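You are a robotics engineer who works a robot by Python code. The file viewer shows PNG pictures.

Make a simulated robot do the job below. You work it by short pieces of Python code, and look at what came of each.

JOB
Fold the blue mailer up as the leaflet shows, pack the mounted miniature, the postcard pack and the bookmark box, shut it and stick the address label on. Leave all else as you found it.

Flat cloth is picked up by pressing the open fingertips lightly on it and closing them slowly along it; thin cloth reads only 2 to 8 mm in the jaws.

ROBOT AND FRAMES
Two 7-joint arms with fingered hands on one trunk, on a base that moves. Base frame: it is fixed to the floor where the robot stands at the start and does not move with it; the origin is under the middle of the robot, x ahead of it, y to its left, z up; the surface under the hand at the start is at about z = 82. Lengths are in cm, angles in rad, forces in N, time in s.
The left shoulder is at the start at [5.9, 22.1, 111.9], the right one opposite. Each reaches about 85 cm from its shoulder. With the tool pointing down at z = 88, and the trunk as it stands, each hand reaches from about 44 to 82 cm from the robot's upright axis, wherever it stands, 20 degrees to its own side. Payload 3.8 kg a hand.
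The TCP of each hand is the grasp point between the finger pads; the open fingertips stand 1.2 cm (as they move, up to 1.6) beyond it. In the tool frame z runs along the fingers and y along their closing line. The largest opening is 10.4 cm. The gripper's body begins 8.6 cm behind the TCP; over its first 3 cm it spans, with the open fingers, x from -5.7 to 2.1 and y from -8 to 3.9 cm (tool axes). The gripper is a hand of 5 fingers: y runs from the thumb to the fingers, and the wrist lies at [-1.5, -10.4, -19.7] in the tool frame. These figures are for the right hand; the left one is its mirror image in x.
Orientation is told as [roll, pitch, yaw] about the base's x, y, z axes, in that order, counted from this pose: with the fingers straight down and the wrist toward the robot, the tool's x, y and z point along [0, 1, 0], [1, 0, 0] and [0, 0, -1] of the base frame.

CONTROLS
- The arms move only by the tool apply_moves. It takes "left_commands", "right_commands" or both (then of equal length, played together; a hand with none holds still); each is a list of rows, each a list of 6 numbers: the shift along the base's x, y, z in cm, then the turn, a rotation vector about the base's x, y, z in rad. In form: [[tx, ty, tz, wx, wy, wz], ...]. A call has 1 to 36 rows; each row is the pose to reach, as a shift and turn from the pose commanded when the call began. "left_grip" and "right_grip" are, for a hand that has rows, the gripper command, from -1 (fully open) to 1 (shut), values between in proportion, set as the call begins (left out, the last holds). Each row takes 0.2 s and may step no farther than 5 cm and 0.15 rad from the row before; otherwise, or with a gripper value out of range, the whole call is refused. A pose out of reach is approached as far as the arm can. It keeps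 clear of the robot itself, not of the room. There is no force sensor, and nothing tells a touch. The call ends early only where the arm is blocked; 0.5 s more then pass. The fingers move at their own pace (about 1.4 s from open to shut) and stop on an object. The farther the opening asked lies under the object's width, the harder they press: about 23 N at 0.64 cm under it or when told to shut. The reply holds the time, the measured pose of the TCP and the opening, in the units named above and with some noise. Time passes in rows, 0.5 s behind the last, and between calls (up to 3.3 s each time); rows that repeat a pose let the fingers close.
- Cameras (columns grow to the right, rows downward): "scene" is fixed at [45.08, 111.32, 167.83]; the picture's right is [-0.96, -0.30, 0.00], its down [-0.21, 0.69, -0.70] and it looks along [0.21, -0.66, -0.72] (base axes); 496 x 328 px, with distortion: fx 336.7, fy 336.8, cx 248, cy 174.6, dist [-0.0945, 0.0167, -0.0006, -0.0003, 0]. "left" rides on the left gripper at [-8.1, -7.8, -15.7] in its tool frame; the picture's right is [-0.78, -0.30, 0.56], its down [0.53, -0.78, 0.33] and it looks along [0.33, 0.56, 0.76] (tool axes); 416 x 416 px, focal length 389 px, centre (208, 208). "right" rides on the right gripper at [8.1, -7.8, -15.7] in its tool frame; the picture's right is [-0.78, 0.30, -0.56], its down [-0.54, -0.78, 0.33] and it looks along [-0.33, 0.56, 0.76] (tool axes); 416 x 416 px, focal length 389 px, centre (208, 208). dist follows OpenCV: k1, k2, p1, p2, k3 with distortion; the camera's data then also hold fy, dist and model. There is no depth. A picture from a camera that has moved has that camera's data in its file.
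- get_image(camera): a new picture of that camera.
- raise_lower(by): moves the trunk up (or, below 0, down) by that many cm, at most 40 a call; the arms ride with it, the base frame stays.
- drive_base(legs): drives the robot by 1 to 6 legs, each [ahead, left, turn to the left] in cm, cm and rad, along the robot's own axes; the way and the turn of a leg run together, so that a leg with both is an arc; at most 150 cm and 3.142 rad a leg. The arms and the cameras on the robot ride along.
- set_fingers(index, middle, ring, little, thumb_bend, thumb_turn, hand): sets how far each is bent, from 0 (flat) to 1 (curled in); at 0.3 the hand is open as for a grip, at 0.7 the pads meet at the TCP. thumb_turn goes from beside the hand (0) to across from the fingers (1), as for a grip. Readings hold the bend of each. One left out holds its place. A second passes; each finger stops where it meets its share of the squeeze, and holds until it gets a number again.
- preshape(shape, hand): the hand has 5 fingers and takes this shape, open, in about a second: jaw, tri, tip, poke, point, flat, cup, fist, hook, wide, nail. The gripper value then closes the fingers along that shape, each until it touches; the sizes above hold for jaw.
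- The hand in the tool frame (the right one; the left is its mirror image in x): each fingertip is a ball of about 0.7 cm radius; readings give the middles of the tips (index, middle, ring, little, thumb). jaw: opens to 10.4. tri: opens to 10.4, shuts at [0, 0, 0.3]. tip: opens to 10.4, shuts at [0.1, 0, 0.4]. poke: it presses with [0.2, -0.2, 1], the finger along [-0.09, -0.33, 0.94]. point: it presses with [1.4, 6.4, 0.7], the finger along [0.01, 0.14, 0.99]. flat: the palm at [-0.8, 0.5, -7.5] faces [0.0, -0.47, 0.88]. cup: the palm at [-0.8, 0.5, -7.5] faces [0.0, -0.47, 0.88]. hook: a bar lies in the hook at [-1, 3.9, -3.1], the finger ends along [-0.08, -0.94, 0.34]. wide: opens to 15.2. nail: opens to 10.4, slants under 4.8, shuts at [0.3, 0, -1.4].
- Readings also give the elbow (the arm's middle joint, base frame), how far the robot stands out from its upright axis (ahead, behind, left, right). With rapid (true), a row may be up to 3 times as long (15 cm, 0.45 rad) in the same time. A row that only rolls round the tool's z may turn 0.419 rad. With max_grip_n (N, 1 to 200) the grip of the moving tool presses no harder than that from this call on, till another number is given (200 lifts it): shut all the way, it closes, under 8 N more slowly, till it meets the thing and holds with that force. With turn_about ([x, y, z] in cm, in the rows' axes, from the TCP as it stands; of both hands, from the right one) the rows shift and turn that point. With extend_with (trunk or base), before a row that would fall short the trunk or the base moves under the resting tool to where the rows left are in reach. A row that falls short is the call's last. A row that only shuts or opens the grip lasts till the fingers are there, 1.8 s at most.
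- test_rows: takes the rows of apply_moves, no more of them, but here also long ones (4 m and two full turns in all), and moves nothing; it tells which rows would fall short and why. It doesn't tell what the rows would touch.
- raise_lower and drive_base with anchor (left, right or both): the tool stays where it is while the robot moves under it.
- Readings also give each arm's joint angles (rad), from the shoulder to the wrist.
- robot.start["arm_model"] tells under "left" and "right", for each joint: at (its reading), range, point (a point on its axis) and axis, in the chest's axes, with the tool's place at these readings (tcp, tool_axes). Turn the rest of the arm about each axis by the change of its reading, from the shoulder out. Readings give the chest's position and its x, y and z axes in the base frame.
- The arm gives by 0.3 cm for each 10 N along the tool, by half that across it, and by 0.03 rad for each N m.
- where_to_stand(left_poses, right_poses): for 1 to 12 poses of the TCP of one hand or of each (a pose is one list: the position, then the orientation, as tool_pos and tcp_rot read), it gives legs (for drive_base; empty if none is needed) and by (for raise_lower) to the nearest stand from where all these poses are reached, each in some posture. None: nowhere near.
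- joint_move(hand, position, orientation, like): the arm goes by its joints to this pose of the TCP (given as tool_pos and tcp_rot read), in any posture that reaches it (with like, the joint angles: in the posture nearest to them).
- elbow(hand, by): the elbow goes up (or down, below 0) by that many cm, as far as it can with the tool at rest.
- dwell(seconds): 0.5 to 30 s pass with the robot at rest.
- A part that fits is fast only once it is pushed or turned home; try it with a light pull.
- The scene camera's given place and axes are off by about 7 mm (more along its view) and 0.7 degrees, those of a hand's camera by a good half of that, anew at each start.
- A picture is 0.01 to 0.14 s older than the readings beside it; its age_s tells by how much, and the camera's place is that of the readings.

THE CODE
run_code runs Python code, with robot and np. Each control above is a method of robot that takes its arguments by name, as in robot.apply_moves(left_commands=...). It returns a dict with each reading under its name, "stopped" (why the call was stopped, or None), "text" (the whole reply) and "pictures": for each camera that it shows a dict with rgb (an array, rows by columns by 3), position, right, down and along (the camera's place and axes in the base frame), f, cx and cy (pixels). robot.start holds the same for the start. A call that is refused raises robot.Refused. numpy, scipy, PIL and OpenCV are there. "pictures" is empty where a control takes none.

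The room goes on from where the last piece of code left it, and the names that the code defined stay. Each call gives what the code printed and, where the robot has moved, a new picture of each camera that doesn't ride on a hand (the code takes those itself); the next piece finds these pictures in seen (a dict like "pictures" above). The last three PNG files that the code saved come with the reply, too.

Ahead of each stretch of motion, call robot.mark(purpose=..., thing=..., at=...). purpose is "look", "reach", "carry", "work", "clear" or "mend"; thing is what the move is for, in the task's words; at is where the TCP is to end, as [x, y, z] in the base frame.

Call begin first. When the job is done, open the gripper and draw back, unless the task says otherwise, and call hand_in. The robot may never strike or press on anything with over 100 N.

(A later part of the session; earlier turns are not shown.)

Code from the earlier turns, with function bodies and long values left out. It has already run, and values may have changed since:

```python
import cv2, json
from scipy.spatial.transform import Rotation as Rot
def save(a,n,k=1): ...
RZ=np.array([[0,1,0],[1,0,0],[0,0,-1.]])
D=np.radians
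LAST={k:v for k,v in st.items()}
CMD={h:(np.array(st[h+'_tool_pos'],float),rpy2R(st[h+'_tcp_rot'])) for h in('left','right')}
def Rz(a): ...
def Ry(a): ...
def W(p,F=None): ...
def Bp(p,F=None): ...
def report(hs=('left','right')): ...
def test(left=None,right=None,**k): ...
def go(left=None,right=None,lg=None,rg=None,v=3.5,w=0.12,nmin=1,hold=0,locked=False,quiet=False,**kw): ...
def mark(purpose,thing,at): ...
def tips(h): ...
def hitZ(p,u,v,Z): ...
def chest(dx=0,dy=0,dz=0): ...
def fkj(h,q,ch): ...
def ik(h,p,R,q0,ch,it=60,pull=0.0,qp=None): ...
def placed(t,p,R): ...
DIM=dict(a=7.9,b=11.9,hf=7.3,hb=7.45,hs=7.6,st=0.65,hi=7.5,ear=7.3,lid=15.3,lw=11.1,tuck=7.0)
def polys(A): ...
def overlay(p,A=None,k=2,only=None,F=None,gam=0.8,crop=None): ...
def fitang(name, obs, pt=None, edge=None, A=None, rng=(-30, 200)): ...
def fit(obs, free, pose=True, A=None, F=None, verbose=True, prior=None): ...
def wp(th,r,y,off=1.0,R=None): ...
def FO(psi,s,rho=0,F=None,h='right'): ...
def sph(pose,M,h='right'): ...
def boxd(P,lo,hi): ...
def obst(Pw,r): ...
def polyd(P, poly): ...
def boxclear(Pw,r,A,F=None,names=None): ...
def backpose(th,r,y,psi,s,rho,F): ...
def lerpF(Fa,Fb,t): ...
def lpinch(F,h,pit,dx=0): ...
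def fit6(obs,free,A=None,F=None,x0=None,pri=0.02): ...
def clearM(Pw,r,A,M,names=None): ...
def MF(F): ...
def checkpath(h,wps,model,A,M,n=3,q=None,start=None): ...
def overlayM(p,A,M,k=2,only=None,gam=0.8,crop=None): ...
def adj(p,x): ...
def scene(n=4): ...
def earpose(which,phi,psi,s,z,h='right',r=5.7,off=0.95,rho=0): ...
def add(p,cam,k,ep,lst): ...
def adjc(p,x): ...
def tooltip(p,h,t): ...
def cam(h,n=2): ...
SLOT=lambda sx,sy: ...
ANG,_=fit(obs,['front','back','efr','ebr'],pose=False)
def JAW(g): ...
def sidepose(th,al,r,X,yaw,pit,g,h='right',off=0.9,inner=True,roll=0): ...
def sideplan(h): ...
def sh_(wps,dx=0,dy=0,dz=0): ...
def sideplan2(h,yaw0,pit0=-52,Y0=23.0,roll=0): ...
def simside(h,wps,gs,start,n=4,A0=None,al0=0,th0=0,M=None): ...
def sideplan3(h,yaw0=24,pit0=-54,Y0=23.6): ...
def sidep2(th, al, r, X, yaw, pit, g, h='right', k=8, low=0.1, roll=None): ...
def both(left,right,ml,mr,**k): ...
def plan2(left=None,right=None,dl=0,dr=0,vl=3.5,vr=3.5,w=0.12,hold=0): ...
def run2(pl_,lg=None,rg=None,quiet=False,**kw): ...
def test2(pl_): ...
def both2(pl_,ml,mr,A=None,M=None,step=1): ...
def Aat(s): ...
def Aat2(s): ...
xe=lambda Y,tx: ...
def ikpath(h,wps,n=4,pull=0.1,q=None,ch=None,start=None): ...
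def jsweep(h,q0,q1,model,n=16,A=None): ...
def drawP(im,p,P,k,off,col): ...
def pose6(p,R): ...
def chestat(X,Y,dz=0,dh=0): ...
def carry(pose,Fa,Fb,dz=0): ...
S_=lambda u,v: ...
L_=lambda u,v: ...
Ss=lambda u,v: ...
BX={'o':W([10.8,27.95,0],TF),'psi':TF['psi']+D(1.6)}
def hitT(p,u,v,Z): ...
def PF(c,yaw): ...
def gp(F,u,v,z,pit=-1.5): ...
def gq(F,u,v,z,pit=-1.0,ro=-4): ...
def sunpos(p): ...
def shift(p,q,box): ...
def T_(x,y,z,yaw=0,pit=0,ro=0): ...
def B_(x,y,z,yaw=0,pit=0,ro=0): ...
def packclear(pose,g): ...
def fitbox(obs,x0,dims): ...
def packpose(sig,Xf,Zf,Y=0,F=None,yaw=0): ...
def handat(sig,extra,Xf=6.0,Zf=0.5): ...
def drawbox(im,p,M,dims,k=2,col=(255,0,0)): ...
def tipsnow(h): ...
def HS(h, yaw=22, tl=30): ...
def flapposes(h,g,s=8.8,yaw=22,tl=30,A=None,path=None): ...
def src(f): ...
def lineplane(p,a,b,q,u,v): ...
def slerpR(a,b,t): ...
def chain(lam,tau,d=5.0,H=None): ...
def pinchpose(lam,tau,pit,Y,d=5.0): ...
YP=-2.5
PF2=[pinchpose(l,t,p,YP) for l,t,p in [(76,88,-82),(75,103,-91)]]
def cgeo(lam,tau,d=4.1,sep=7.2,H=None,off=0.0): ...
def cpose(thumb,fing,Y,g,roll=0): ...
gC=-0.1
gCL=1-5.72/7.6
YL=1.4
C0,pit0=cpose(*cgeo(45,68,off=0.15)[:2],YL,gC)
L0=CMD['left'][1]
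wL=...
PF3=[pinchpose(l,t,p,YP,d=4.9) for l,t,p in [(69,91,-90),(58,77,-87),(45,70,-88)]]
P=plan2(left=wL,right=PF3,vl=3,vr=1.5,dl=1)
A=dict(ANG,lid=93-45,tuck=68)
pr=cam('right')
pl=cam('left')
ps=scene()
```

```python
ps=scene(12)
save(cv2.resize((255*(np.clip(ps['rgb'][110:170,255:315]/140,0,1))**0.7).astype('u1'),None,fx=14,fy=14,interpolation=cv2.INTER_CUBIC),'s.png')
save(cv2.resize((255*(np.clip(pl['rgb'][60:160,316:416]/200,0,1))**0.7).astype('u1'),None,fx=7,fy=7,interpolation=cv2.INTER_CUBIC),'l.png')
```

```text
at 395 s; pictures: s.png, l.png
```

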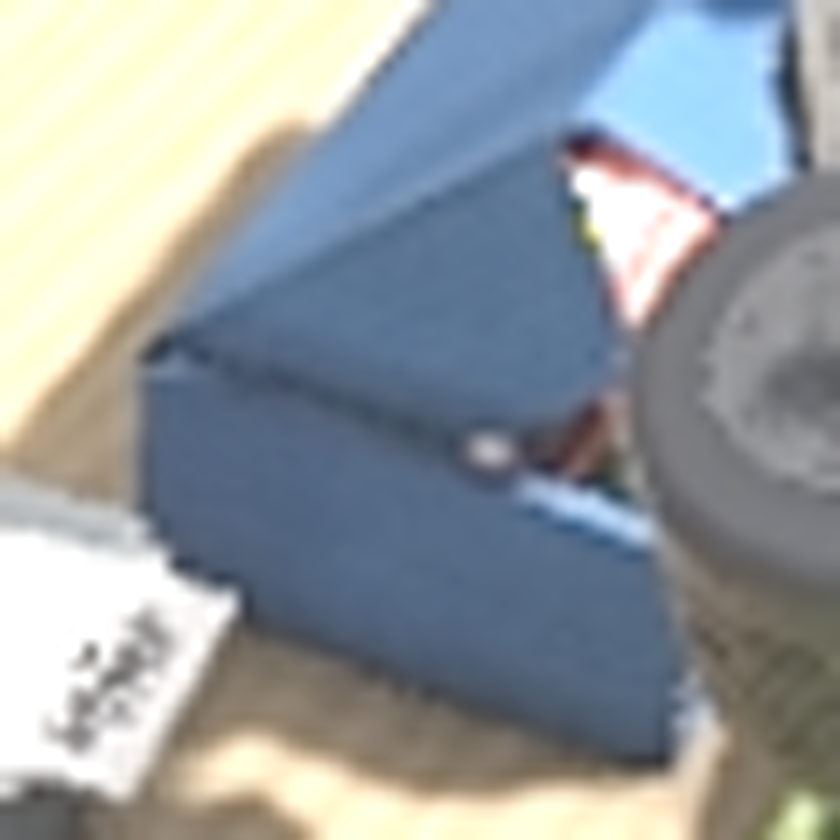

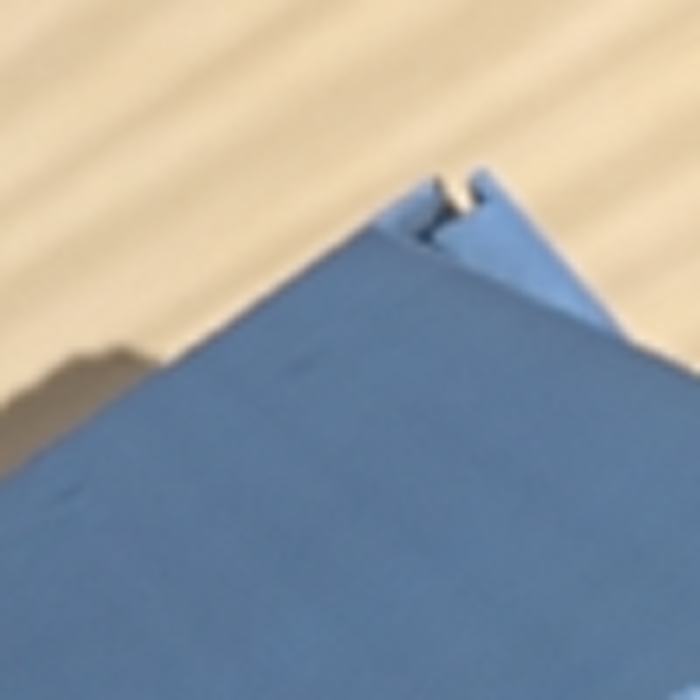

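```python
C0,pit0=cpose(*cgeo(45,68,off=0.05)[:2],YL,gC)
print(Bp(C0[0]).round(2),pit0)
R0=CMD['right'][1];RB=B_(0,0,0,87,0,0)[1]
wR=[(W([-11.5,-3.5,15.8]),R0),(W([-12.5,-12,17]),slerpR(R0,RB,0.2)),(W([-7,-20,18]),slerpR(R0,RB,0.5)),(W([4,-19,18]),slerpR(R0,RB,0.8)),(W([11,-8,14.5]),RB),(W([11.2,0.8,9.5]),RB),(W([10.4,1.2,7.2]),RB),(W([9.55,1.2,7.1]),RB)]
A=dict(ANG,lid=93-45,tuck=68)
ikpath('right',wR)
CL=CMD['left'];CMD['left']=C0
P=plan2(right=wR,vr=3.5); both2(P,JAW(gC),JAW(-0.6),A=A,step=1)
CMD['left']=CL
test2(P)
```

```text
[-3.01  1.4  17.55] 6.335706103272577
0 0.0 0.44 [ 0.57  0.59 -1.56  1.93 -1.7  -1.57  1.81] [-21.  -8.  15.]
1 0.0 0.51 [ 0.22  0.61 -1.33  2.   -1.94 -1.43  1.84] [-29.  -9.  13.]
2 0.0 0.1 [ 0.16  1.25 -1.2   2.42 -1.7  -1.13  1.96] [-32. -21.  27.]
3 0.0 0.14 [ 0.22  1.84 -0.75  2.38 -1.77 -0.46  2.76] [-32. -23.  44.]
4 12.5 0.0 [-0.56  2.57 -0.11  1.84 -1.93 -0.77  3.  ] [-17. -11.  56.]
5 26.9 0.0 [-0.76  2.57 -0.04  1.62 -2.09 -0.64  3.  ] [-13. -10.  52.]
6 40.7 0.0 [-0.75  2.57 -0.11  1.63 -2.07 -0.45  3.  ] [-14. -11.  53.]
7 24.0 0.0 [-1.    2.57  0.18  1.78 -1.93 -0.5   3.  ] [-10. -10.  47.]
8 34.0 0.0 [-0.84  2.57 -0.06  1.78 -1.99 -0.47  3.  ] [-12. -10.  51.]
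0 hands 2.4 L {'lid': (0.0, 4), 'tuck': (-0.0, 16)} {} R {} {}
1 hands 4.6 L {'lid': (0.0, 4), 'tuck': (-0.0, 16)} {} R {} {}
2 hands 6.2 L {'lid': (0.0, 4), 'tuck': (-0.0, 16)} {} R {} {}
3 hands 8.4 L {'lid': (0.0, 4), 'tuck': (-0.0, 16)} {} R {} {}
4 hands 9.9 L {'lid': (0.0, 4), 'tuck': (-0.0, 16)} {} R {} {}
5 hands 9.9 L {'lid': (0.0, 4), 'tuck': (-0.0, 16)} {} R {} {}
6 hands 10.1 L {'lid': (0.0, 4), 'tuck': (-0.0, 16)} {} R {} {}
7 hands 10.5 L {'lid': (0.0, 4), 'tuck': (-0.0, 16)} {} R {} {}
8 hands 11.0 L {'lid': (0.0, 4), 'tuck': (-0.0, 16)} {} R {} {}
9 hands 11.3 L {'lid': (0.0, 4), 'tuck': (-0.0, 16)} {} R {} {}
10 hands 11.5 L {'lid': (0.0, 4), 'tuck': (-0.0, 16)} {} R {} {}
11 hands 11.9 L {'lid': (0.0, 4), 'tuck': (-0.0, 16)} {} R {} {}
12 hands 12.3 L {'lid': (0.0, 4), 'tuck': (-0.0, 16)} {} R {} {}
13 hands 12.8 L {'lid': (0.0, 4), 'tuck': (-0.0, 16)} {} R {} {}
14 hands 12.9 L {'lid': (0.0, 4), 'tuck': (-0.0, 16)} {} R {} {}
15 hands 12.3 L {'lid': (0.0, 4), 'tuck': (-0.0, 16)} {} R {} {}
16 hands 10.4 L {'lid': (0.0, 4), 'tuck': (-0.0, 16)} {} R {} {}
17 hands 8.6 L {'lid': (0.0, 4), 'tuck': (-0.0, 16)} {} R {} {}
18 hands 7.4 L {'lid': (0.0, 4), 'tuck': (-0.0, 16)} {} R {} {}
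19 hands 6.8 L {'lid': (0.0, 4), 'tuck': (-0.0, 16)} {} R {} {}
20 hands 5.8 L {'lid': (0.0, 4), 'tuck': (-0.0, 16)} {} R {} {}
21 hands 5.1 L {'lid': (0.0, 4), 'tuck': (-0.0, 16)} {} R {} {}
22 hands 3.6 L {'lid': (0.0, 4), 'tuck': (-0.0, 16)} {} R {'back': (1.2, 0), 'lid': (1.2, 0)} {}
23 hands 3.5 L {'lid': (0.0, 4), 'tuck': (-0.0, 16)} {} R {'back': (0.0, 0), 'lid': (0.3, 0)} {}
24 rows: right hand would fall short: row 13, 14, 15, 16, 17, 18, 19, 20, 21, 22, 23, 24 (row 13: joint 2, 7 at its end (1 is at the shoulder); short by 2.5 cm and 0.122 rad; another posture of the arm reaches the last pose; with extend_with the robot looks for a place from which the rows are in reach)
right
at 395 s; pictures: scene
```

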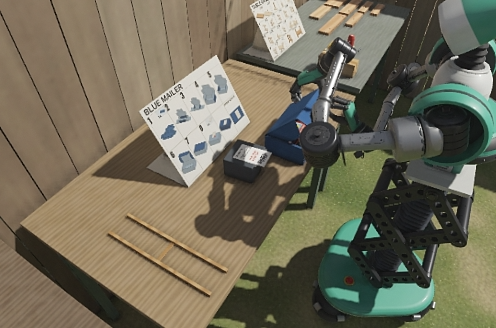

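```python
ch=chest();qn=np.array(LAST['right_joint angles'])
tgt=wR[-1]
for seed in ([0.9,0.9,-0.5,0.8,2.0,-1.0,-1.3],[1.3,0.4,-1.2,0.8,2.0,-1.2,-0.5],[0.5,0.6,0,0.8,1.5,-1.3,-1.2]):
    q,e,mg,ps_=ik('right',tgt[0],tgt[1],seed,ch,it=120,pull=0.1);print(q.round(2),round(e,2),round(mg,2),Bp(ps_[3]).round(0))
def ypr(R):
    Rl=Rz(-BX['psi'])@R@RZ.T;return Rot.from_matrix(Rl).as_euler('ZYX',degrees=True).round(0)
q0,e,mg,_=ik('right',*wR[0],qn,ch,it=60,pull=0.05);print(q0.round(2))
q1,e,mg,_=ik('right',*wR[4],q,ch,it=80,pull=0.1);print(q1.round(2))
for s in np.linspace(0,1,9):
    P_,R_,ps_,_=fkj('right',q0+(q1-q0)*s,ch);print(round(s,2),Bp(P_).round(1),ypr(R_))
```

```text
[ 1.21  0.22 -1.09  0.96  1.54 -1.23 -1.01] 0.0 0.62 [-18. -26.  27.]
[ 1.23  0.23 -1.13  0.96  1.58 -1.21 -1.01] 0.0 0.63 [-18. -26.  28.]
[ 1.15  0.18 -0.95  0.96  1.41 -1.29 -1.02] 0.0 0.58 [-19. -25.  26.]
[ 0.41  0.64 -1.52  2.   -1.83 -1.56  1.8 ]
[ 1.3   0.39 -1.    1.02  1.62 -1.41 -1.06]
0.0 [-11.5  -3.5  15.8] [  0. -88.  -0.]
0.12 [-2.8 -8.8  9.3] [ 33. -64. -52.]
0.25 [  3.  -14.9   4.2] [ 24. -39. -58.]
0.38 [  6.1 -19.9   0.7] [ 16. -14. -59.]
0.5 [  7.3 -22.6  -1.1] [ 14.  10. -56.]
0.62 [  7.7 -22.3  -1.1] [ 24.  29. -44.]
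0.75 [  8.3 -19.2   1. ] [ 47.  35. -21.]
0.88 [  9.4 -14.    6. ] [71. 23. -2.]
1.0 [11.  -8.  14.5] [87.  0. -0.]
at 395 s; pictures: none, as the robot has not moved
```

```python
qf,e,mg,ps_=ik('right',tgt[0],tgt[1],[1.2,0.22,-1.09,0.96,-1.6,1.23,2.13],ch,it=120,pull=0.05);print(qf.round(2),e,mg)
for sd in ([1.3,0.39,-1.0,1.02,-1.52,1.41,2.08],[1.4,0.4,-1.4,1.02,-1.2,1.3,2.08],[1.0,0.3,-0.4,1.02,-1.9,1.5,2.08]):
    q1,e,mg,_=ik('right',*wR[4],sd,ch,it=80,pull=0.0);print(q1.round(2))
    for s in np.linspace(0,1,7):
        P_,R_,ps_,_=fkj('right',q0+(q1-q0)*s,ch);print('  ',round(s,2),Bp(P_).round(1),ypr(R_))
```

```text
[ 1.29  0.25 -1.25  0.96 -1.45  1.16  2.13] 3.7538807305947444e-14 0.6495370866289604
[ 1.3   0.39 -1.    1.02 -1.52  1.41  2.09]
   0.0 [-11.5  -3.5  15.8] [  0. -88.  -0.]
   0.17 [-3.5  3.8 13.4] [ 88. -71. -73.]
   0.33 [3.9 7.2 9.8] [ 88. -52. -60.]
   0.5 [10.1  6.4  6.9] [ 86. -35. -47.]
   0.67 [13.7  2.6  6.4] [ 84. -21. -32.]
   0.83 [14.  -2.5  8.9] [ 84.  -9. -17.]
   1.0 [11.  -8.  14.5] [87.  0. -0.]
[ 1.47  0.45 -1.36  1.02 -1.22  1.26  2.06]
   0.0 [-11.5  -3.5  15.8] [  0. -88.  -0.]
   0.17 [-4.   3.7 11.9] [ 82. -70. -66.]
   0.33 [2.7 7.  7.2] [ 84. -51. -54.]
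   0.5 [8.3 6.1 3.8] [ 83. -34. -42.]
   0.67 [11.9  2.4  3.6] [ 83. -20. -28.]
   0.83 [12.9 -2.7  7.2] [ 84.  -8. -15.]
   1.0 [11.  -8.  14.5] [87.  0.  0.]
[ 1.12  0.21 -0.53  1.02 -1.95  1.63  2.05]
   0.0 [-11.5  -3.5  15.8] [  0. -88.  -0.]
   0.17 [-2.8  4.3 16. ] [ 99. -71. -85.]
   0.33 [ 5.7  7.9 14.3] [ 96. -52. -71.]
   0.5 [12.9  6.8 12.2] [ 90. -35. -56.]
   0.67 [16.8  2.5 11. ] [ 84. -20. -40.]
   0.83 [16.  -2.9 11.5] [ 83.  -8. -21.]
   1.0 [11.  -8.  14.5] [87.  0. -0.]
at 395 s; pictures: none, as the robot has not moved
```

```python
wR=[(W([-11.3,-3.5,15.8]),R0),B_(-10.5,-11,17,0,-66),B_(-5,-18.5,17.5,6,-36),B_(3,-20,16.5,36,-12),B_(10.5,-13,14.5,68,-2),B_(12,-3,11,86,0),(W([10.9,1.0,7.6]),RB),(W([9.55,1.2,7.1]),RB)]
ikpath('right',wR)
CL=CMD['left'];CMD['left']=C0
P=plan2(right=wR,vr=3.8,w=0.135)
def both3(pl_,ml,mr,A,step=1,hs='R'):
    out,N=pl_;M=MF(BX)
    for i in range(0,N,step):
        a=(out['left'][0][i],out['left'][1][i]) if 'left' in out else CMD['left'];b=(out['right'][0][i],out['right'][1][i]) if 'right' in out else CMD['right']
        A_,ra=sph(a,ml,'left');B2,rb=sph(b,mr,'right');f=lambda c:{k:v for k,v in c.items() if v[0]<1.5}
        Ai=A(i) if callable(A) else A
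        s=f"{i} hands {(np.linalg.norm(A_[:,None]-B2[None],axis=2)-ra[:,None]-rb[None]).min():.1f}"
        if 'L' in hs: s+=f" L {Bp(a[0]).round(1)} {f(clearM(A_,ra,Ai,M))} { {k:v for k,v in obst(A_,ra).items() if v<3} }"
        if 'R' in hs: s+=f" R {Bp(b[0]).round(1)} {f(clearM(B2,rb,Ai,M))} { {k:v for k,v in obst(B2,rb).items() if v<3} }"
        print(s)
both3(P,JAW(gC),JAW(-0.6),A)
CMD['left']=CL
test2(P)
```

```text
0 0.0 0.44 [ 0.57  0.59 -1.56  1.93 -1.7  -1.57  1.81] [-21.  -8.  15.]
1 0.0 0.51 [ 0.22  0.61 -1.32  2.   -1.94 -1.42  1.84] [-29.  -9.  13.]
2 0.0 0.08 [ 0.    0.91 -1.03  2.43 -1.47 -1.21  1.67] [-34. -16.  19.]
3 4.1 0.0 [ 0.16  1.38 -0.57  2.51 -0.22 -0.97  1.47] [-30. -23.  32.]
4 0.0 0.51 [ 0.82  1.17 -0.77  2.01  1.27 -0.85  0.05] [-23. -20.  30.]
5 0.0 0.75 [ 1.17  0.61 -0.93  1.31  1.54 -1.26 -0.72] [-10.  -9.  28.]
6 0.0 0.65 [ 1.29  0.25 -1.04  0.88  1.58 -1.32 -1.06] [-6.  1. 29.]
7 0.0 0.57 [ 1.24  0.17 -1.08  0.85  1.55 -1.25 -1.06] [-6.  3. 28.]
8 0.0 0.62 [ 1.21  0.22 -1.08  0.96  1.54 -1.23 -1.01] [-7.  2. 27.]
0 hands 2.5 R [-9.3 -3.  16. ] {} {}
1 hands 4.4 R [-11.4  -3.9  15.9] {} {}
2 hands 6.2 R [-11.3  -6.5  16.3] {} {}
3 hands 8.4 R [-10.7  -9.9  16.9] {} {}
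4 hands 8.5 R [-10.1 -12.3  17.1] {} {}
5 hands 9.3 R [ -8.8 -14.6  17.3] {} {}
6 hands 9.8 R [ -7.2 -16.7  17.4] {} {}
7 hands 10.3 R [ -5.6 -18.1  17.5] {} {}
8 hands 11.0 R [ -4.2 -18.9  17.5] {} {}
9 hands 10.3 R [ -2.7 -19.5  17.4] {} {}
10 hands 9.8 R [ -1.1 -20.   17.2] {} {}
11 hands 9.5 R [  0.6 -20.2  16.9] {} {}
12 hands 9.4 R [  2.3 -20.1  16.6] {} {}
13 hands 9.7 R [  4.1 -19.6  16.3] {} {}
14 hands 9.8 R [  6.1 -18.3  15.9] {} {}
15 hands 9.9 R [  8.  -16.5  15.5] {} {}
16 hands 10.1 R [  9.6 -14.5  14.9] {} {}
17 hands 10.4 R [ 10.9 -12.2  14.2] {} {}
18 hands 8.9 R [11.8 -8.7 13.2] {} {}
19 hands 7.3 R [12.2 -5.1 12. ] {} {}
20 hands 6.4 R [11.7 -1.9 10.2] {} {}
21 hands 3.9 R [11.   0.9  7.7] {'back': (1.4, 0), 'lid': (1.4, 0)} {}
22 hands 3.5 R [9.5 1.2 7.1] {'back': (0.0, 0), 'lid': (0.3, 0)} {}
23 rows: right hand would fall short: row 6, 7, 8, 9, 10, 11, 12, 13, 14, 15 (row 6: joint 4 at its end (1 is at the shoulder); short by 1.8 cm and 0.087 rad; another posture of the arm reaches the last pose; with extend_with the robot looks for a place from which the rows are in reach)
right
at 395 s; pictures: scene
```

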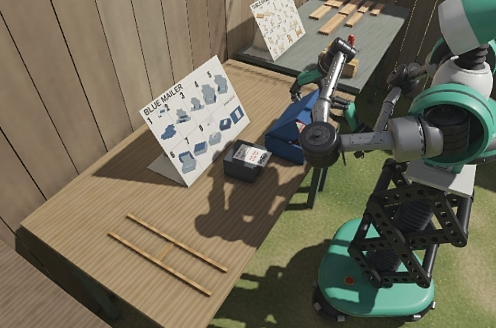

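```python
wR=[(W([-11.3,-3.5,15.6]),R0),B_(-10.5,-11.5,14.5,0,-83),B_(-4,-18,13,0,-66),B_(3,-19.5,12,6,-38),B_(8,-18.5,12,36,-12),B_(12,-12,12,68,-2),B_(12.3,-3.5,10,86,0),(W([10.9,1.0,7.5]),RB),(W([9.55,1.2,7.1]),RB)]
ikpath('right',wR)
CL=CMD['left'];CMD['left']=C0
P=plan2(right=wR,vr=3.8,w=0.135)
both3(P,JAW(gC),JAW(-0.6),A)
CMD['left']=CL
test2(P)
```

```text
0 0.0 0.44 [ 0.57  0.59 -1.56  1.93 -1.7  -1.57  1.81] [-21.  -8.  15.]
1 0.0 0.52 [ 0.22  0.61 -1.32  1.99 -1.94 -1.43  1.85] [-29.  -9.  13.]
2 0.0 0.39 [ 0.1   0.86 -1.17  2.12 -1.86 -1.37  1.99] [-32. -15.  17.]
3 0.0 0.28 [ 0.07  1.05 -0.91  2.23 -1.39 -1.12  1.97] [-32. -19.  22.]
4 0.0 0.28 [ 0.34  1.12 -0.75  2.23 -0.32 -0.79  1.4 ] [-28. -20.  25.]
5 0.0 0.74 [ 1.13  1.06 -1.2   1.78  1.29 -0.68  0.03] [-18. -19.  31.]
6 0.0 0.86 [ 1.25  0.59 -1.11  1.2   1.64 -1.15 -0.78] [-9. -8. 30.]
7 0.0 0.65 [ 1.3   0.25 -1.08  0.84  1.62 -1.3  -1.1 ] [-6.  1. 30.]
8 0.0 0.57 [ 1.25  0.17 -1.09  0.85  1.56 -1.24 -1.06] [-6.  3. 28.]
9 0.0 0.62 [ 1.21  0.22 -1.09  0.96  1.54 -1.23 -1.01] [-7.  2. 27.]
0 hands 2.5 R [-9.2 -2.9 16.1] {} {}
1 hands 5.3 R [-11.5  -4.9  15.3] {} {}
2 hands 8.1 R [-11.1  -8.5  14.9] {} {}
3 hands 11.3 R [-10.3 -12.   14.4] {} {}
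4 hands 12.9 R [ -8.3 -15.   13.8] {} {}
5 hands 14.4 R [ -5.4 -17.2  13.3] {} {}
6 hands 15.3 R [ -3.  -18.4  12.8] {} {}
7 hands 15.3 R [ -1.  -19.   12.5] {} {}
8 hands 14.3 R [  0.9 -19.5  12.2] {} {}
9 hands 13.0 R [  2.6 -19.5  12. ] {} {}
10 hands 11.6 R [  3.8 -19.3  12. ] {} {}
11 hands 10.9 R [  4.8 -19.2  12. ] {} {}
12 hands 10.3 R [  5.7 -19.   12. ] {} {}
13 hands 10.1 R [  6.5 -18.8  12. ] {} {}
14 hands 10.1 R [  7.4 -18.6  12. ] {} {}
15 hands 10.6 R [  8.4 -18.3  12. ] {} {}
16 hands 11.1 R [  9.5 -17.4  12. ] {} {}
17 hands 11.3 R [ 10.5 -15.8  12. ] {} {}
18 hands 11.4 R [ 11.4 -14.   12. ] {} {}
19 hands 11.5 R [ 12.  -12.1  12. ] {} {}
20 hands 9.7 R [12.5 -9.1 11.6] {} {}
21 hands 8.0 R [12.6 -5.5 10.7] {} {}
22 hands 6.9 R [12.  -2.2  9.4] {} {}
23 hands 3.9 R [11.   0.9  7.6] {'back': (1.4, 0), 'lid': (1.4, 0)} {}
24 hands 3.5 R [9.5 1.2 7.1] {'back': (0.0, 0), 'lid': (0.3, 0)} {}
25 rows: every row is in reach
right
at 395 s; pictures: scene
```

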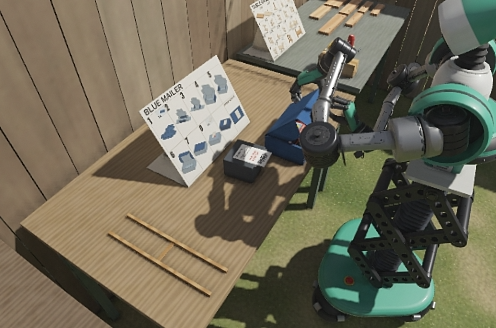

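```python
mark('reach','lid of the mailer',C0[0])
go(left=[(C0[0]+Rz(BX['psi'])@np.array([-0.1,0,-0.05]),C0[1])],v=1.2)
print(tips('left'));print(tips('right'))
pr=cam('right'); save(overlay(pr,A,k=2,only=['lid','tuck']),'r.png')
pl=cam('left'); save(overlay(pl,A,k=2,only=['lid','tuck']),'l.png')
```

```text
t 395.9 rows 4
 left: box [-3.03  1.47 17.45] err [ 0.07  0.07 -0.05] rot [-0.1  0.1 -0.1] grip 5.67 bend [0.48, 0.48, 0.48, 0.48, 0.49, 1.0] q [1.25, 0.49, -1.19, 2.01, 0.78, -1.76, 1.3] elbow [-18.  34.  29.]
 right: box [-7.48 -2.41 16.63] err [-0.21  0.09  0.28] rot [-0.  -0.5  0.2] grip 0.0 bend [0.71, 0.7, 0.71, 0.72, 0.69, 1.0] q [0.77, 0.58, -1.78, 1.93, -1.58, -1.72, 1.81] elbow [-29. -35.  18.]
[[ 0.46  0.89 16.73]
 [ 0.48  2.55 16.71]
 [ 0.54  4.23 16.93]
 [ 0.89  5.78 18.16]
 [-6.74  1.41 17.61]]
[[-7.03 -2.1  17.03]
 [-7.03 -3.48 17.23]
 [-7.55 -5.29 17.05]
 [-8.74 -6.57 16.77]
 [-7.15 -2.52 15.76]]
at 396 s; pictures: scene, r.png, l.png
```

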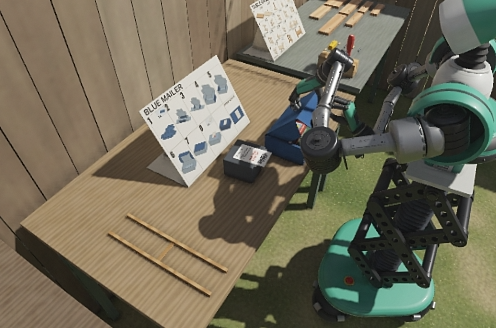

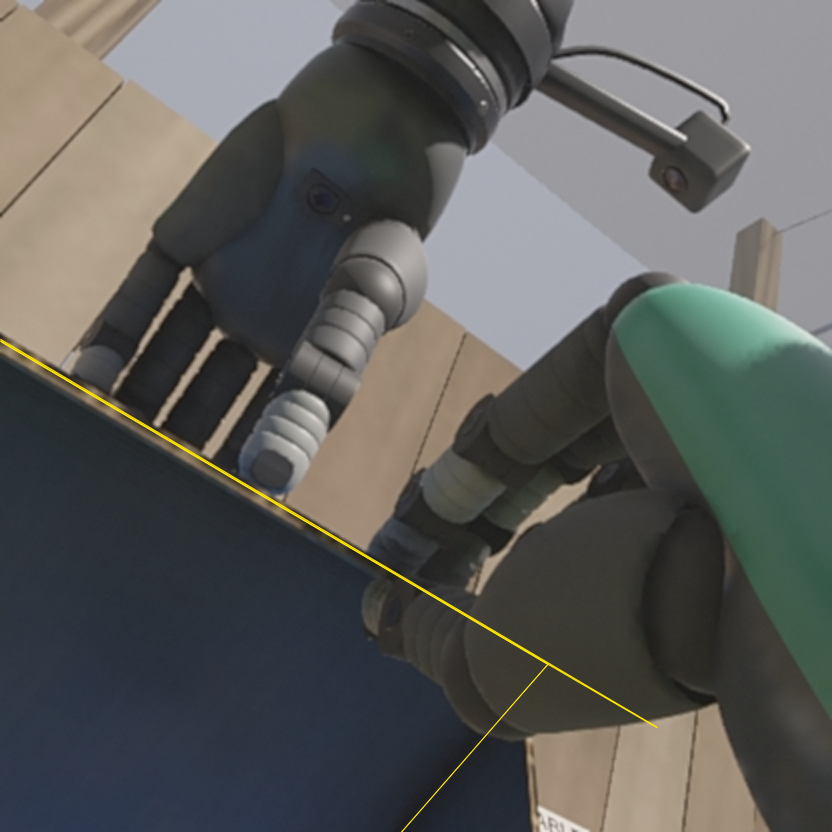

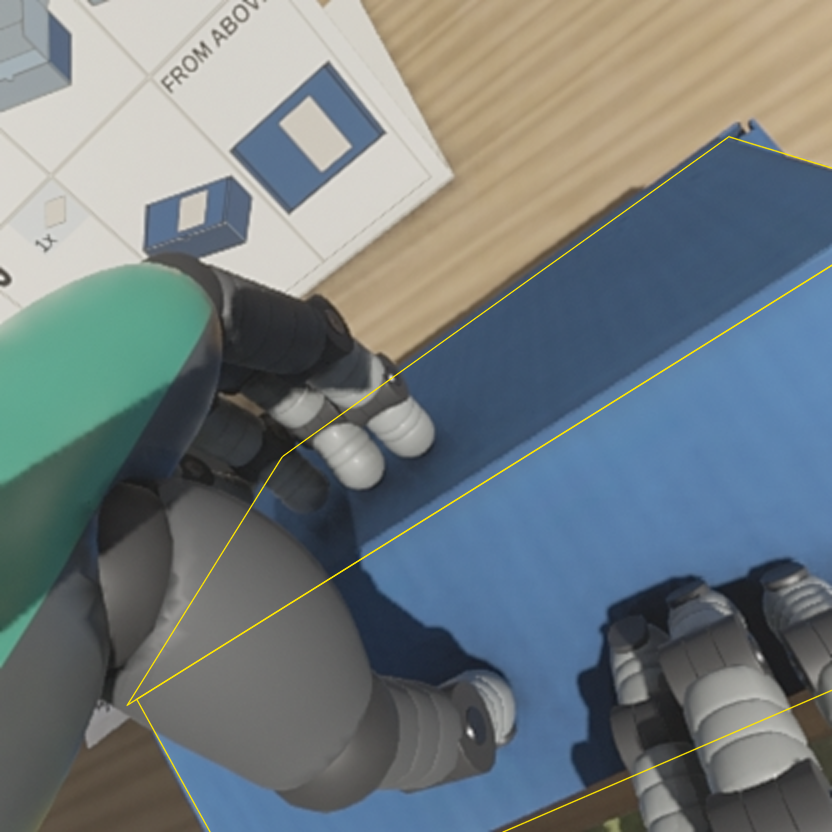

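```python
mark('clear','tuck flap of the mailer',wR[0][0])
go(right=[CMD['right']],rg=0.3,quiet=True); report()
ok=LAST['right_grip_width']>1.5
if ok:
    P=plan2(right=wR,vr=3.8,w=0.135)
    if test2(P):
        mark('reach','back wall of the mailer',wR[-1][0])
        run2(P,rg=-0.5)
print(tips('left'));print(tips('right'))
pr=cam('right'); save(overlay(pr,A,k=2,only=['lid','back']),'r.png')
pl=cam('left'); save(overlay(pl,A,k=2,only=['lid','tuck','front']),'l.png')
ps=scene(); save(overlay(ps,A,k=6,crop=(240,60,360,180),only=['lid','tuck','base','dl']),'s.png')
```

```text
left: box [-3.    1.44 17.48] err [ 0.11  0.04 -0.02] rot [-0.1  0.1 -0.1] grip 5.69 bend [0.48, 0.48, 0.48, 0.48, 0.49, 1.0] q [1.25, 0.49, -1.19, 2.01, 0.78, -1.76, 1.31] elbow [-18.  33.  29.]
 right: box [-7.13 -2.6  16.27] err [ 0.14 -0.1  -0.08] rot [-0.   0.1  0.1] grip 3.62 bend [0.56, 0.56, 0.56, 0.56, 0.57, 1.0] q [0.77, 0.58, -1.77, 1.93, -1.57, -1.72, 1.81] elbow [-29. -35.  18.]
25 rows: every row is in reach
right 
t 403.3 rows 25
 left: box [-2.87  1.34 17.51] err [ 0.23 -0.06  0.01] rot [-0.1  0.1 -0.1] grip 6.0 bend [0.48, 0.48, 0.48, 0.48, 0.46, 0.99] q [1.26, 0.49, -1.19, 2.01, 0.78, -1.77, 1.3] elbow [-18.  34.  29.]
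 right: box [9.51 0.91 7.19] err [-0.04 -0.29  0.09] rot [-0.3 -0.  -0.1] grip 8.02 bend [0.4, 0.4, 0.4, 0.4, 0.39, 0.99] q [1.52, 0.27, -1.72, 0.96, 2.15, -0.97, -1.09] elbow [-17. -27.  34.]
[[ 0.62  0.76 16.79]
 [ 0.72  2.43 16.68]
 [ 0.7   4.1  16.99]
 [ 1.06  5.65 18.22]
 [-6.81  1.32 17.63]]
[[ 9.17  5.56  6.79]
 [10.95  5.46  6.72]
 [12.56  5.34  7.14]
 [13.93  5.49  8.56]
 [ 9.33 -3.84  6.93]]
at 403 s; pictures: scene, r.png, l.png, s.png
```

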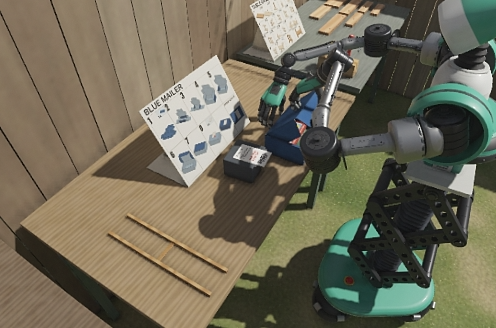

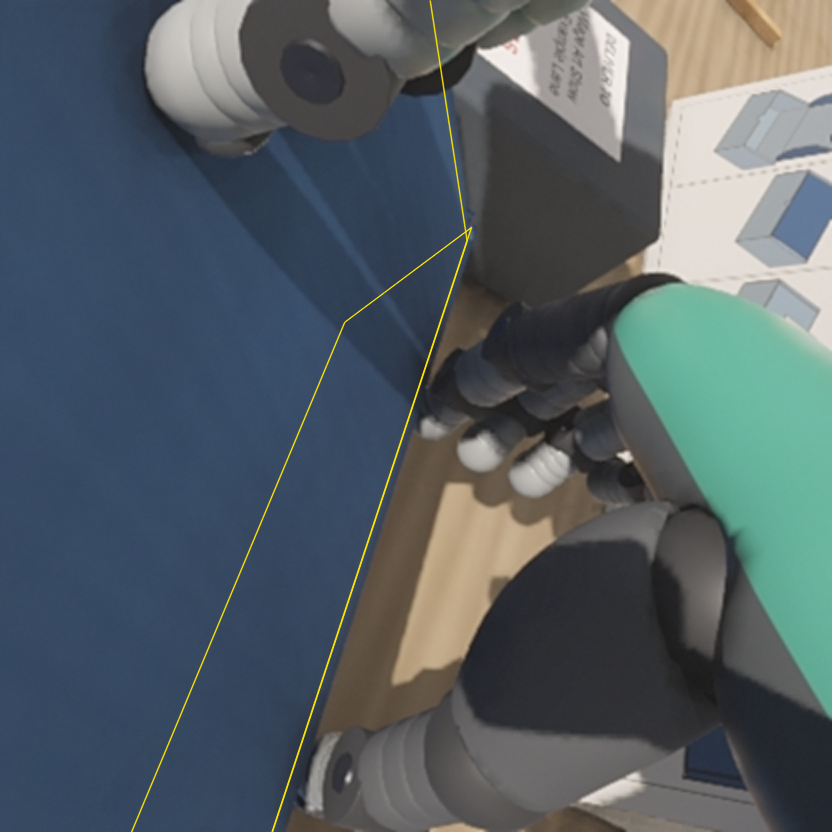

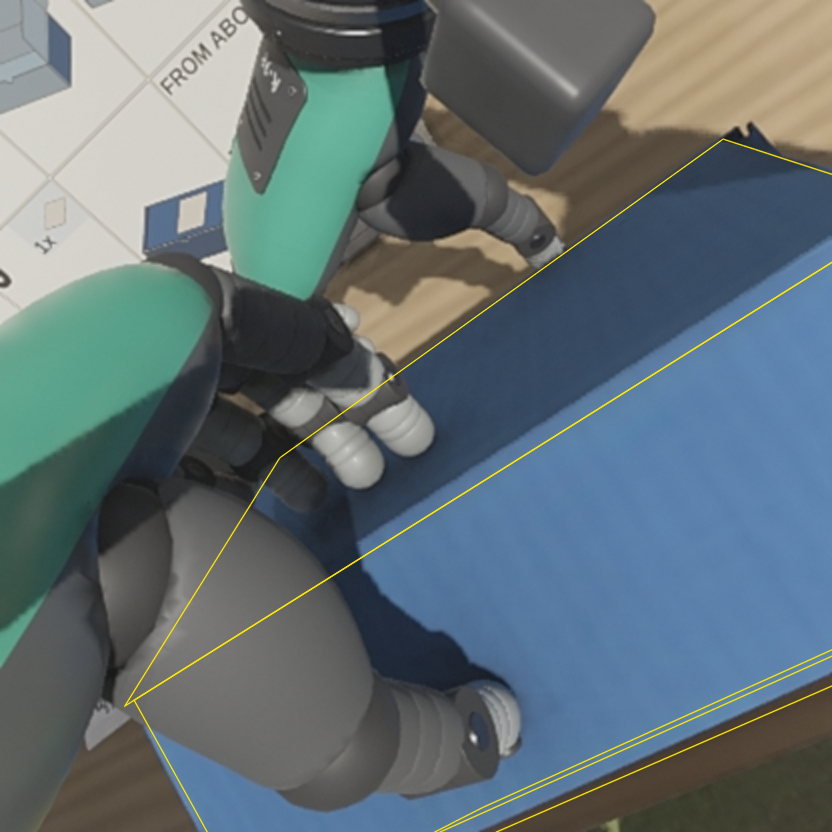

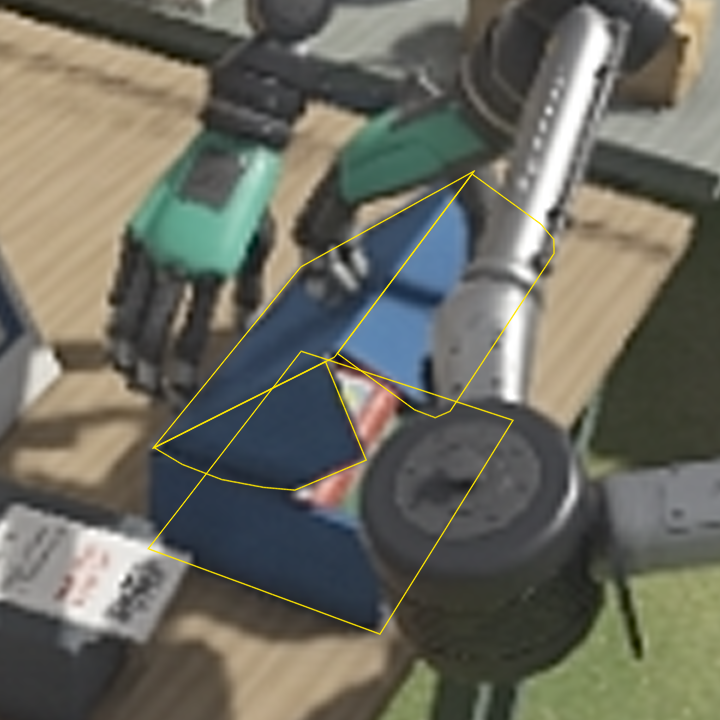

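```python
def cp(lam,tau,d=4.1,sep=7.45,H=(8.35,7.62),dx=-0.12):
    th_,f_,s_,tip=cgeo(lam,tau,d=d,sep=sep,H=H)
    v=(f_-th_)/np.linalg.norm(f_-th_)
    p,pit=cpose(th_+0.18*v+[dx,0],f_+[dx,0],YL,gC)
    print(lam,tau,'thumb',th_.round(2),'fing',f_.round(2),'s',round(s_,1),'tip',tip.round(2),'pit',round(pit,1),Bp(p[0]).round(2))
    return p
w=[cp(42,78),cp(36.5,90),cp(30,100)]
P=plan2(left=w,vl=0.9,w=0.07); ok=test2(P); both3(P,JAW(gC),JAW(-0.5),A,hs='',step=2)
if ok:
    mark('work','lid of the mailer',w[-1][0])
    run2(P)
print(tips('left'));print(tips('right'))
A=dict(ANG,lid=93-30,tuck=100)
pr=cam('right'); save(overlay(pr,A,k=2,only=['lid','back']),'r.png')
pl=cam('left'); save(overlay(pl,A,k=2,only=['lid','tuck','front']),'l.png')
ps=scene(); save(overlay(ps,A,k=6,crop=(240,60,360,180),only=['lid','tuck','base','dl','front']),'s.png')
```

```text
42 78 thumb [-6.85 16.16] fing [ 0.59 15.79] s 11.2 tip [-8.52 13.86] pit 1.6 [-3.14  1.4  16.34]
36.5 90 thumb [-7.1  13.95] fing [ 0.32 14.66] s 10.6 tip [-7.99 11.25] pit -6.6 [-3.44  1.4  14.67]
30 100 thumb [-7.13 11.72] fing [ 0.13 13.38] s 10.0 tip [-7.23  8.88] pit -14.1 [-3.6   1.4  12.93]
7 rows: every row is in reach
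left 
0 hands 3.4
2 hands 3.5
4 hands 4.0
6 hands 4.6
t 405.2 rows 7
 left: box [-3.63  1.46 13.04] err [-0.02  0.06  0.11] rot [-0.1  0.1 -0.1] grip 5.77 bend [0.49, 0.48, 0.48, 0.48, 0.47, 1.0] q [1.17, 0.56, -1.44, 2.2, 0.26, -1.68, 1.5] elbow [-20.  36.  26.]
 right: box [9.53 0.95 7.19] err [-0.02 -0.25  0.09] rot [-0.3 -0.  -0.1] grip 7.26 bend [0.43, 0.42, 0.4, 0.4, 0.42, 0.99] q [1.52, 0.27, -1.72, 0.96, 2.15, -0.97, -1.09] elbow [-17. -27.  34.]
[[-1.600e-01  9.800e-01  1.367e+01]
 [-1.000e-02  2.520e+00  1.358e+01]
 [-9.000e-02  4.230e+00  1.380e+01]
 [-1.900e-01  5.770e+00  1.507e+01]
 [-7.140e+00  1.550e+00  1.183e+01]]
[[ 9.12  5.12  6.68]
 [10.87  5.33  6.77]
 [12.58  5.39  7.14]
 [13.96  5.54  8.56]
 [ 9.36 -2.96  6.79]]
at 405 s; pictures: scene, r.png, l.png, s.png
```

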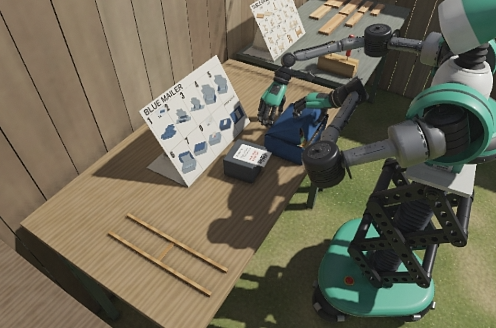

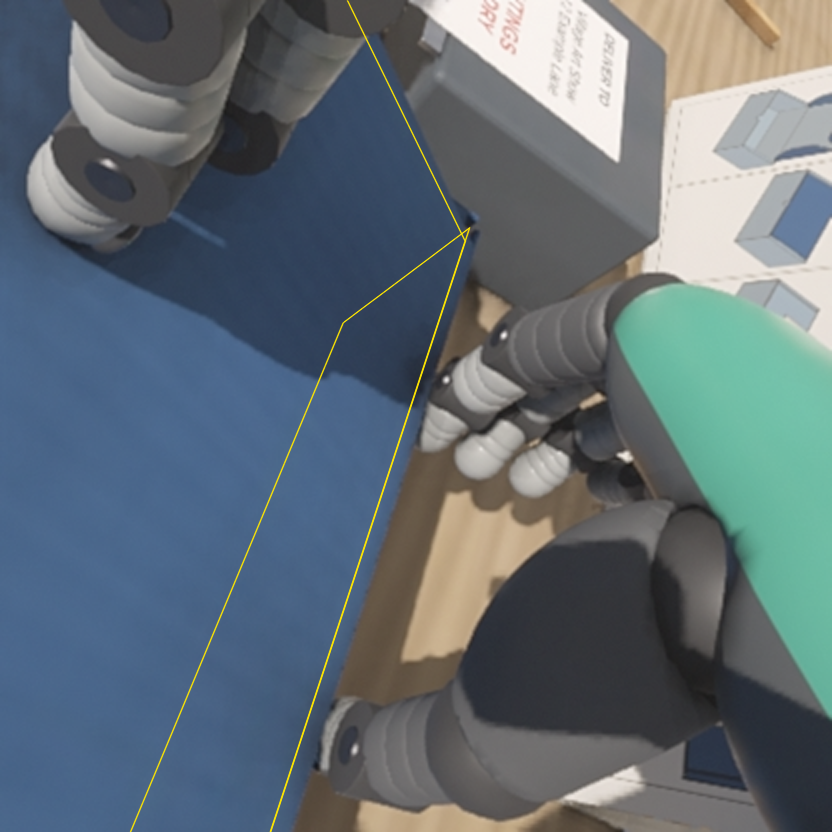

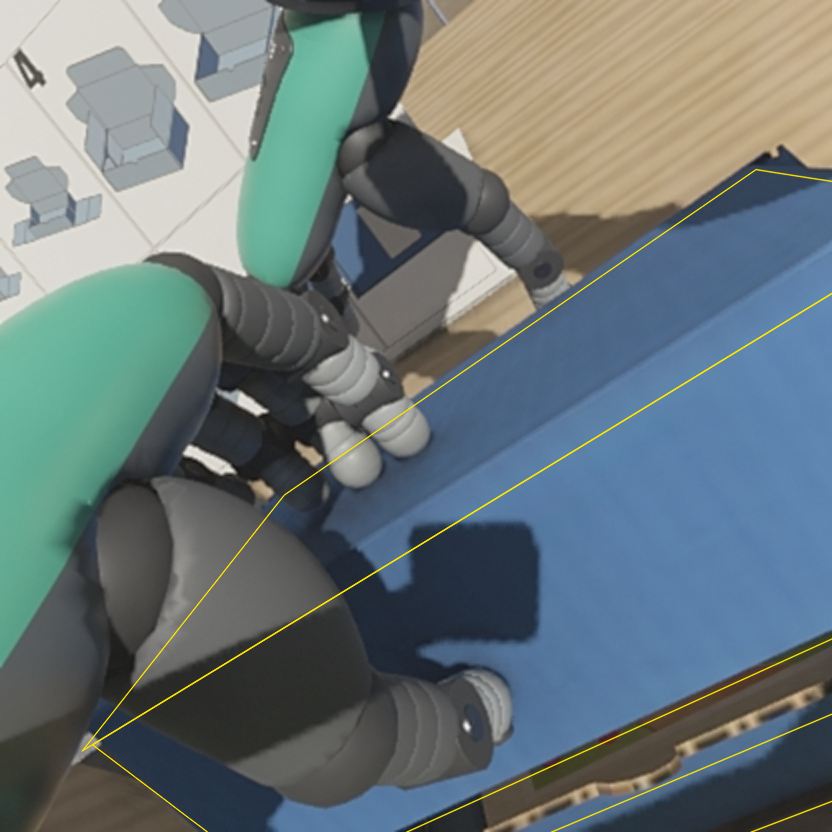

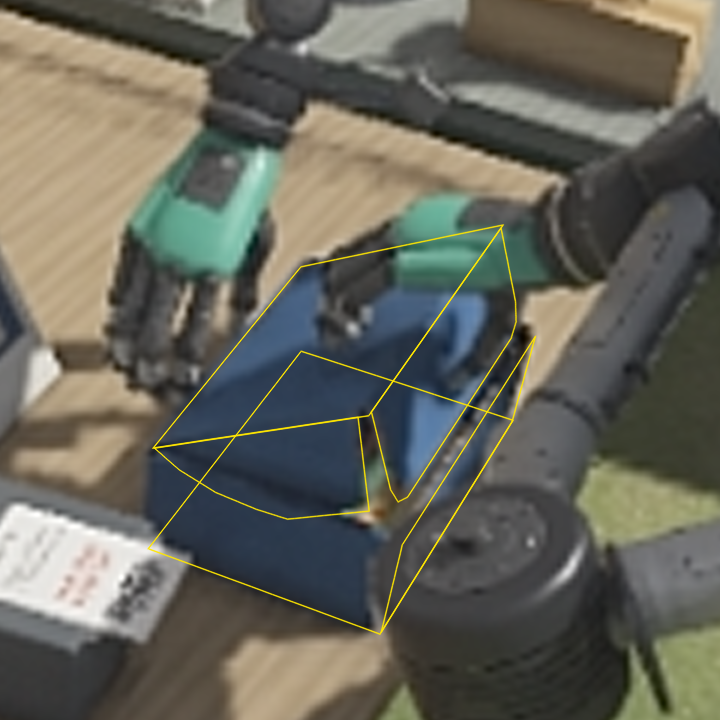

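```python
pl=cam('left',4)
save(cv2.resize((255*(pl['rgb'][290:416,200:416]/255)**0.7).astype('u1'),None,fx=5,fy=5,interpolation=cv2.INTER_CUBIC),'l.png')
print('cam',Bp(pl['position']).round(1))
print('front top',[hitZ(pl,u/2,v/2,7.45).round(2) for u,v in ((520,820),(720,733),(810,695))])
for Z in (8.6,9.0,9.4): print('tip',Z,[hitZ(pl,u/2,v/2,Z).round(2) for u,v in ((440,815),(600,737),(820,635))])
for Z in (15.2,15.6): print('crease',Z,[hitZ(pl,u/2,v/2,Z).round(2) for u,v in ((380,535),(600,393),(825,250))])
print('hinge',[hitZ(pl,u/2,v/2,7.75).round(2) for u,v in ((430,385),(600,268),(770,152))])
```

```text
cam [-14.7  -6.6  26.3]
front top [array([-7.76,  3.49,  7.45]), array([-7.75, -2.12,  7.45]), array([-7.77, -4.29,  7.45])]
tip 8.6 [array([-7.3 ,  5.11,  8.6 ]), array([-7.19,  0.27,  8.6 ]), array([-7.16, -5.22,  8.6 ])]
tip 9.0 [array([-7.47,  4.84,  9.  ]), array([-7.36,  0.12,  9.  ]), array([-7.33, -5.25,  9.  ])]
tip 9.4 [array([-7.63,  4.58,  9.4 ]), array([-7.53, -0.04,  9.4 ]), array([-7.5 , -5.28,  9.4 ])]
crease 15.2 [array([-4.1 ,  1.12, 15.2 ]), array([-4.02, -4.51, 15.2 ]), array([-4. , -9.1, 15.2])]
crease 15.6 [array([-4.48,  0.84, 15.6 ]), array([-4.41, -4.58, 15.6 ]), array([-4.39, -9.01, 15.6 ])]
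hinge [array([8.55, 2.81, 7.75]), array([ 8.5 , -5.11,  7.75]), array([  8.41, -11.75,   7.75])]
at 405 s; pictures: l.png
```

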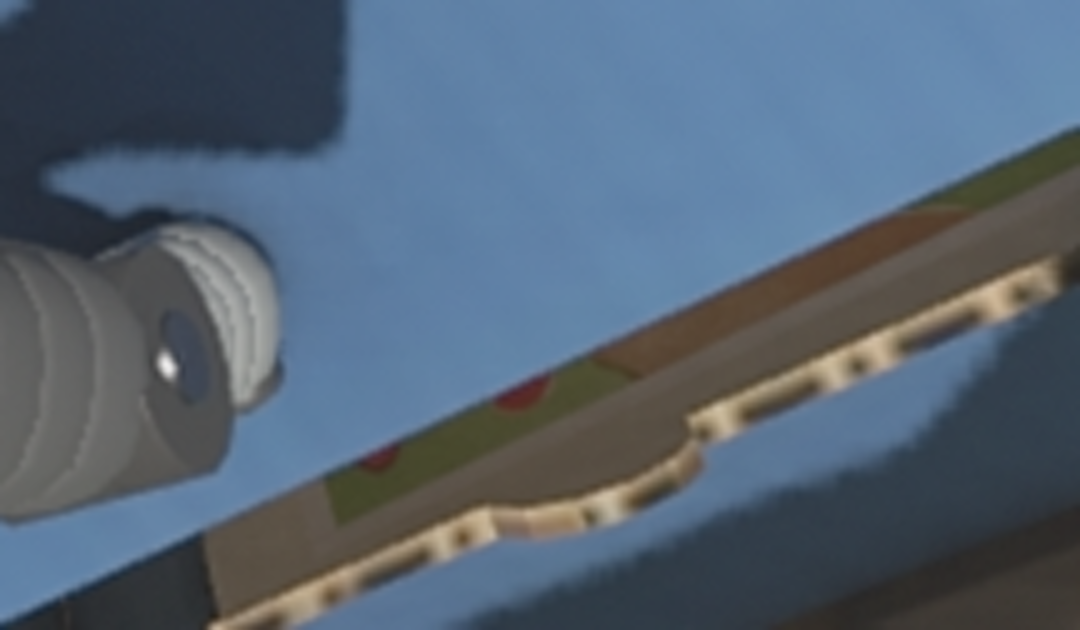

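```python
Hh=np.array([8.55,7.62])
def rotH(pose,dl,sh=(0,0),dp=0,piv=None):
    # turn a pose about the lid hinge by dl (closing), after a shift and a pitch about piv
    Rb=Rz(BX['psi']);p=Bp(pose[0]);R=Rb.T@pose[1]
    if dp: Q=Ry(D(dp));p=piv+Q@(p-piv);R=Q@R
    p=p+[sh[0],0,sh[1]];h=np.array([Hh[0],0,Hh[1]]);Q=Ry(D(-dl))
    return W(h+Q@(p-h)),Rb@Q@R
Cc=CMD['left']
thL=np.array(LAST['left_fingertips'][4]);miL=np.array(LAST['left_fingertips'][1])
sh=(0.25,-0.13)
w=[rotH(Cc,1.0,sh),rotH(Cc,5,sh),rotH(Cc,10,sh)]
for p in w: print(Bp(p[0]+p[1]@thL).round(2),Bp(p[0]+p[1]@miL).round(2),ypr(p[1]))
if test(left=w,v=0.7,w=0.05):
    go(left=w,v=0.7,w=0.05)
print(tips('left').round(2).tolist());print(tips('right').round(2).tolist())
A=dict(ANG,lid=93-20,tuck=99)
pl=cam('left'); save(pl['rgb'],'l.png',2)
ps=scene(); save(overlay(ps,A,k=6,crop=(240,60,360,180),only=['base']),'s.png')
```

```text
[-6.93  1.48 11.31] [ 0.16  2.46 13.2 ] [  0. -15.   0.]
[-7.15  1.48 10.22] [-0.2   2.46 12.6 ] [  0. -19.  -0.]
[-7.32  1.48  8.84] [-0.61  2.46 11.81] [  0. -24.  -0.]
5 rows: every row is in reach
left fingertips at the last pose, as now bent (base frame): [[55.2, 9.2, 94.0], [55.6, 10.9, 94.0], [55.9, 12.5, 94.2], [55.9, 14.1, 95.4], [48.9, 11.2, 91.0]]
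t 406.9 rows 5
 left: box [-4.01  1.45 10.57] err [ 0.06  0.05 -0.08] rot [0.2 0.1 0.1] grip 5.73 bend [0.48, 0.48, 0.48, 0.48, 0.5, 1.0] q [1.12, 0.57, -1.58, 2.22, -0.04, -1.67, 1.59] elbow [-21.  36.  25.]
 right: box [9.54 0.96 7.18] err [-0.01 -0.24  0.08] rot [-0.3 -0.  -0.1] grip 7.7 bend [0.41, 0.41, 0.4, 0.4, 0.4, 0.99] q [1.52, 0.27, -1.72, 0.96, 2.15, -0.97, -1.09] elbow [-17. -27.  34.]
[[-0.58, 0.87, 11.66], [-0.54, 2.51, 11.73], [-0.67, 4.22, 11.94], [-0.99, 5.75, 13.18], [-7.36, 1.5, 8.88]]
[[9.24, 5.42, 6.89], [10.91, 5.38, 6.77], [12.59, 5.39, 7.13], [13.96, 5.54, 8.55], [9.4, -3.58, 6.97]]
at 407 s; pictures: scene, l.png, s.png
```

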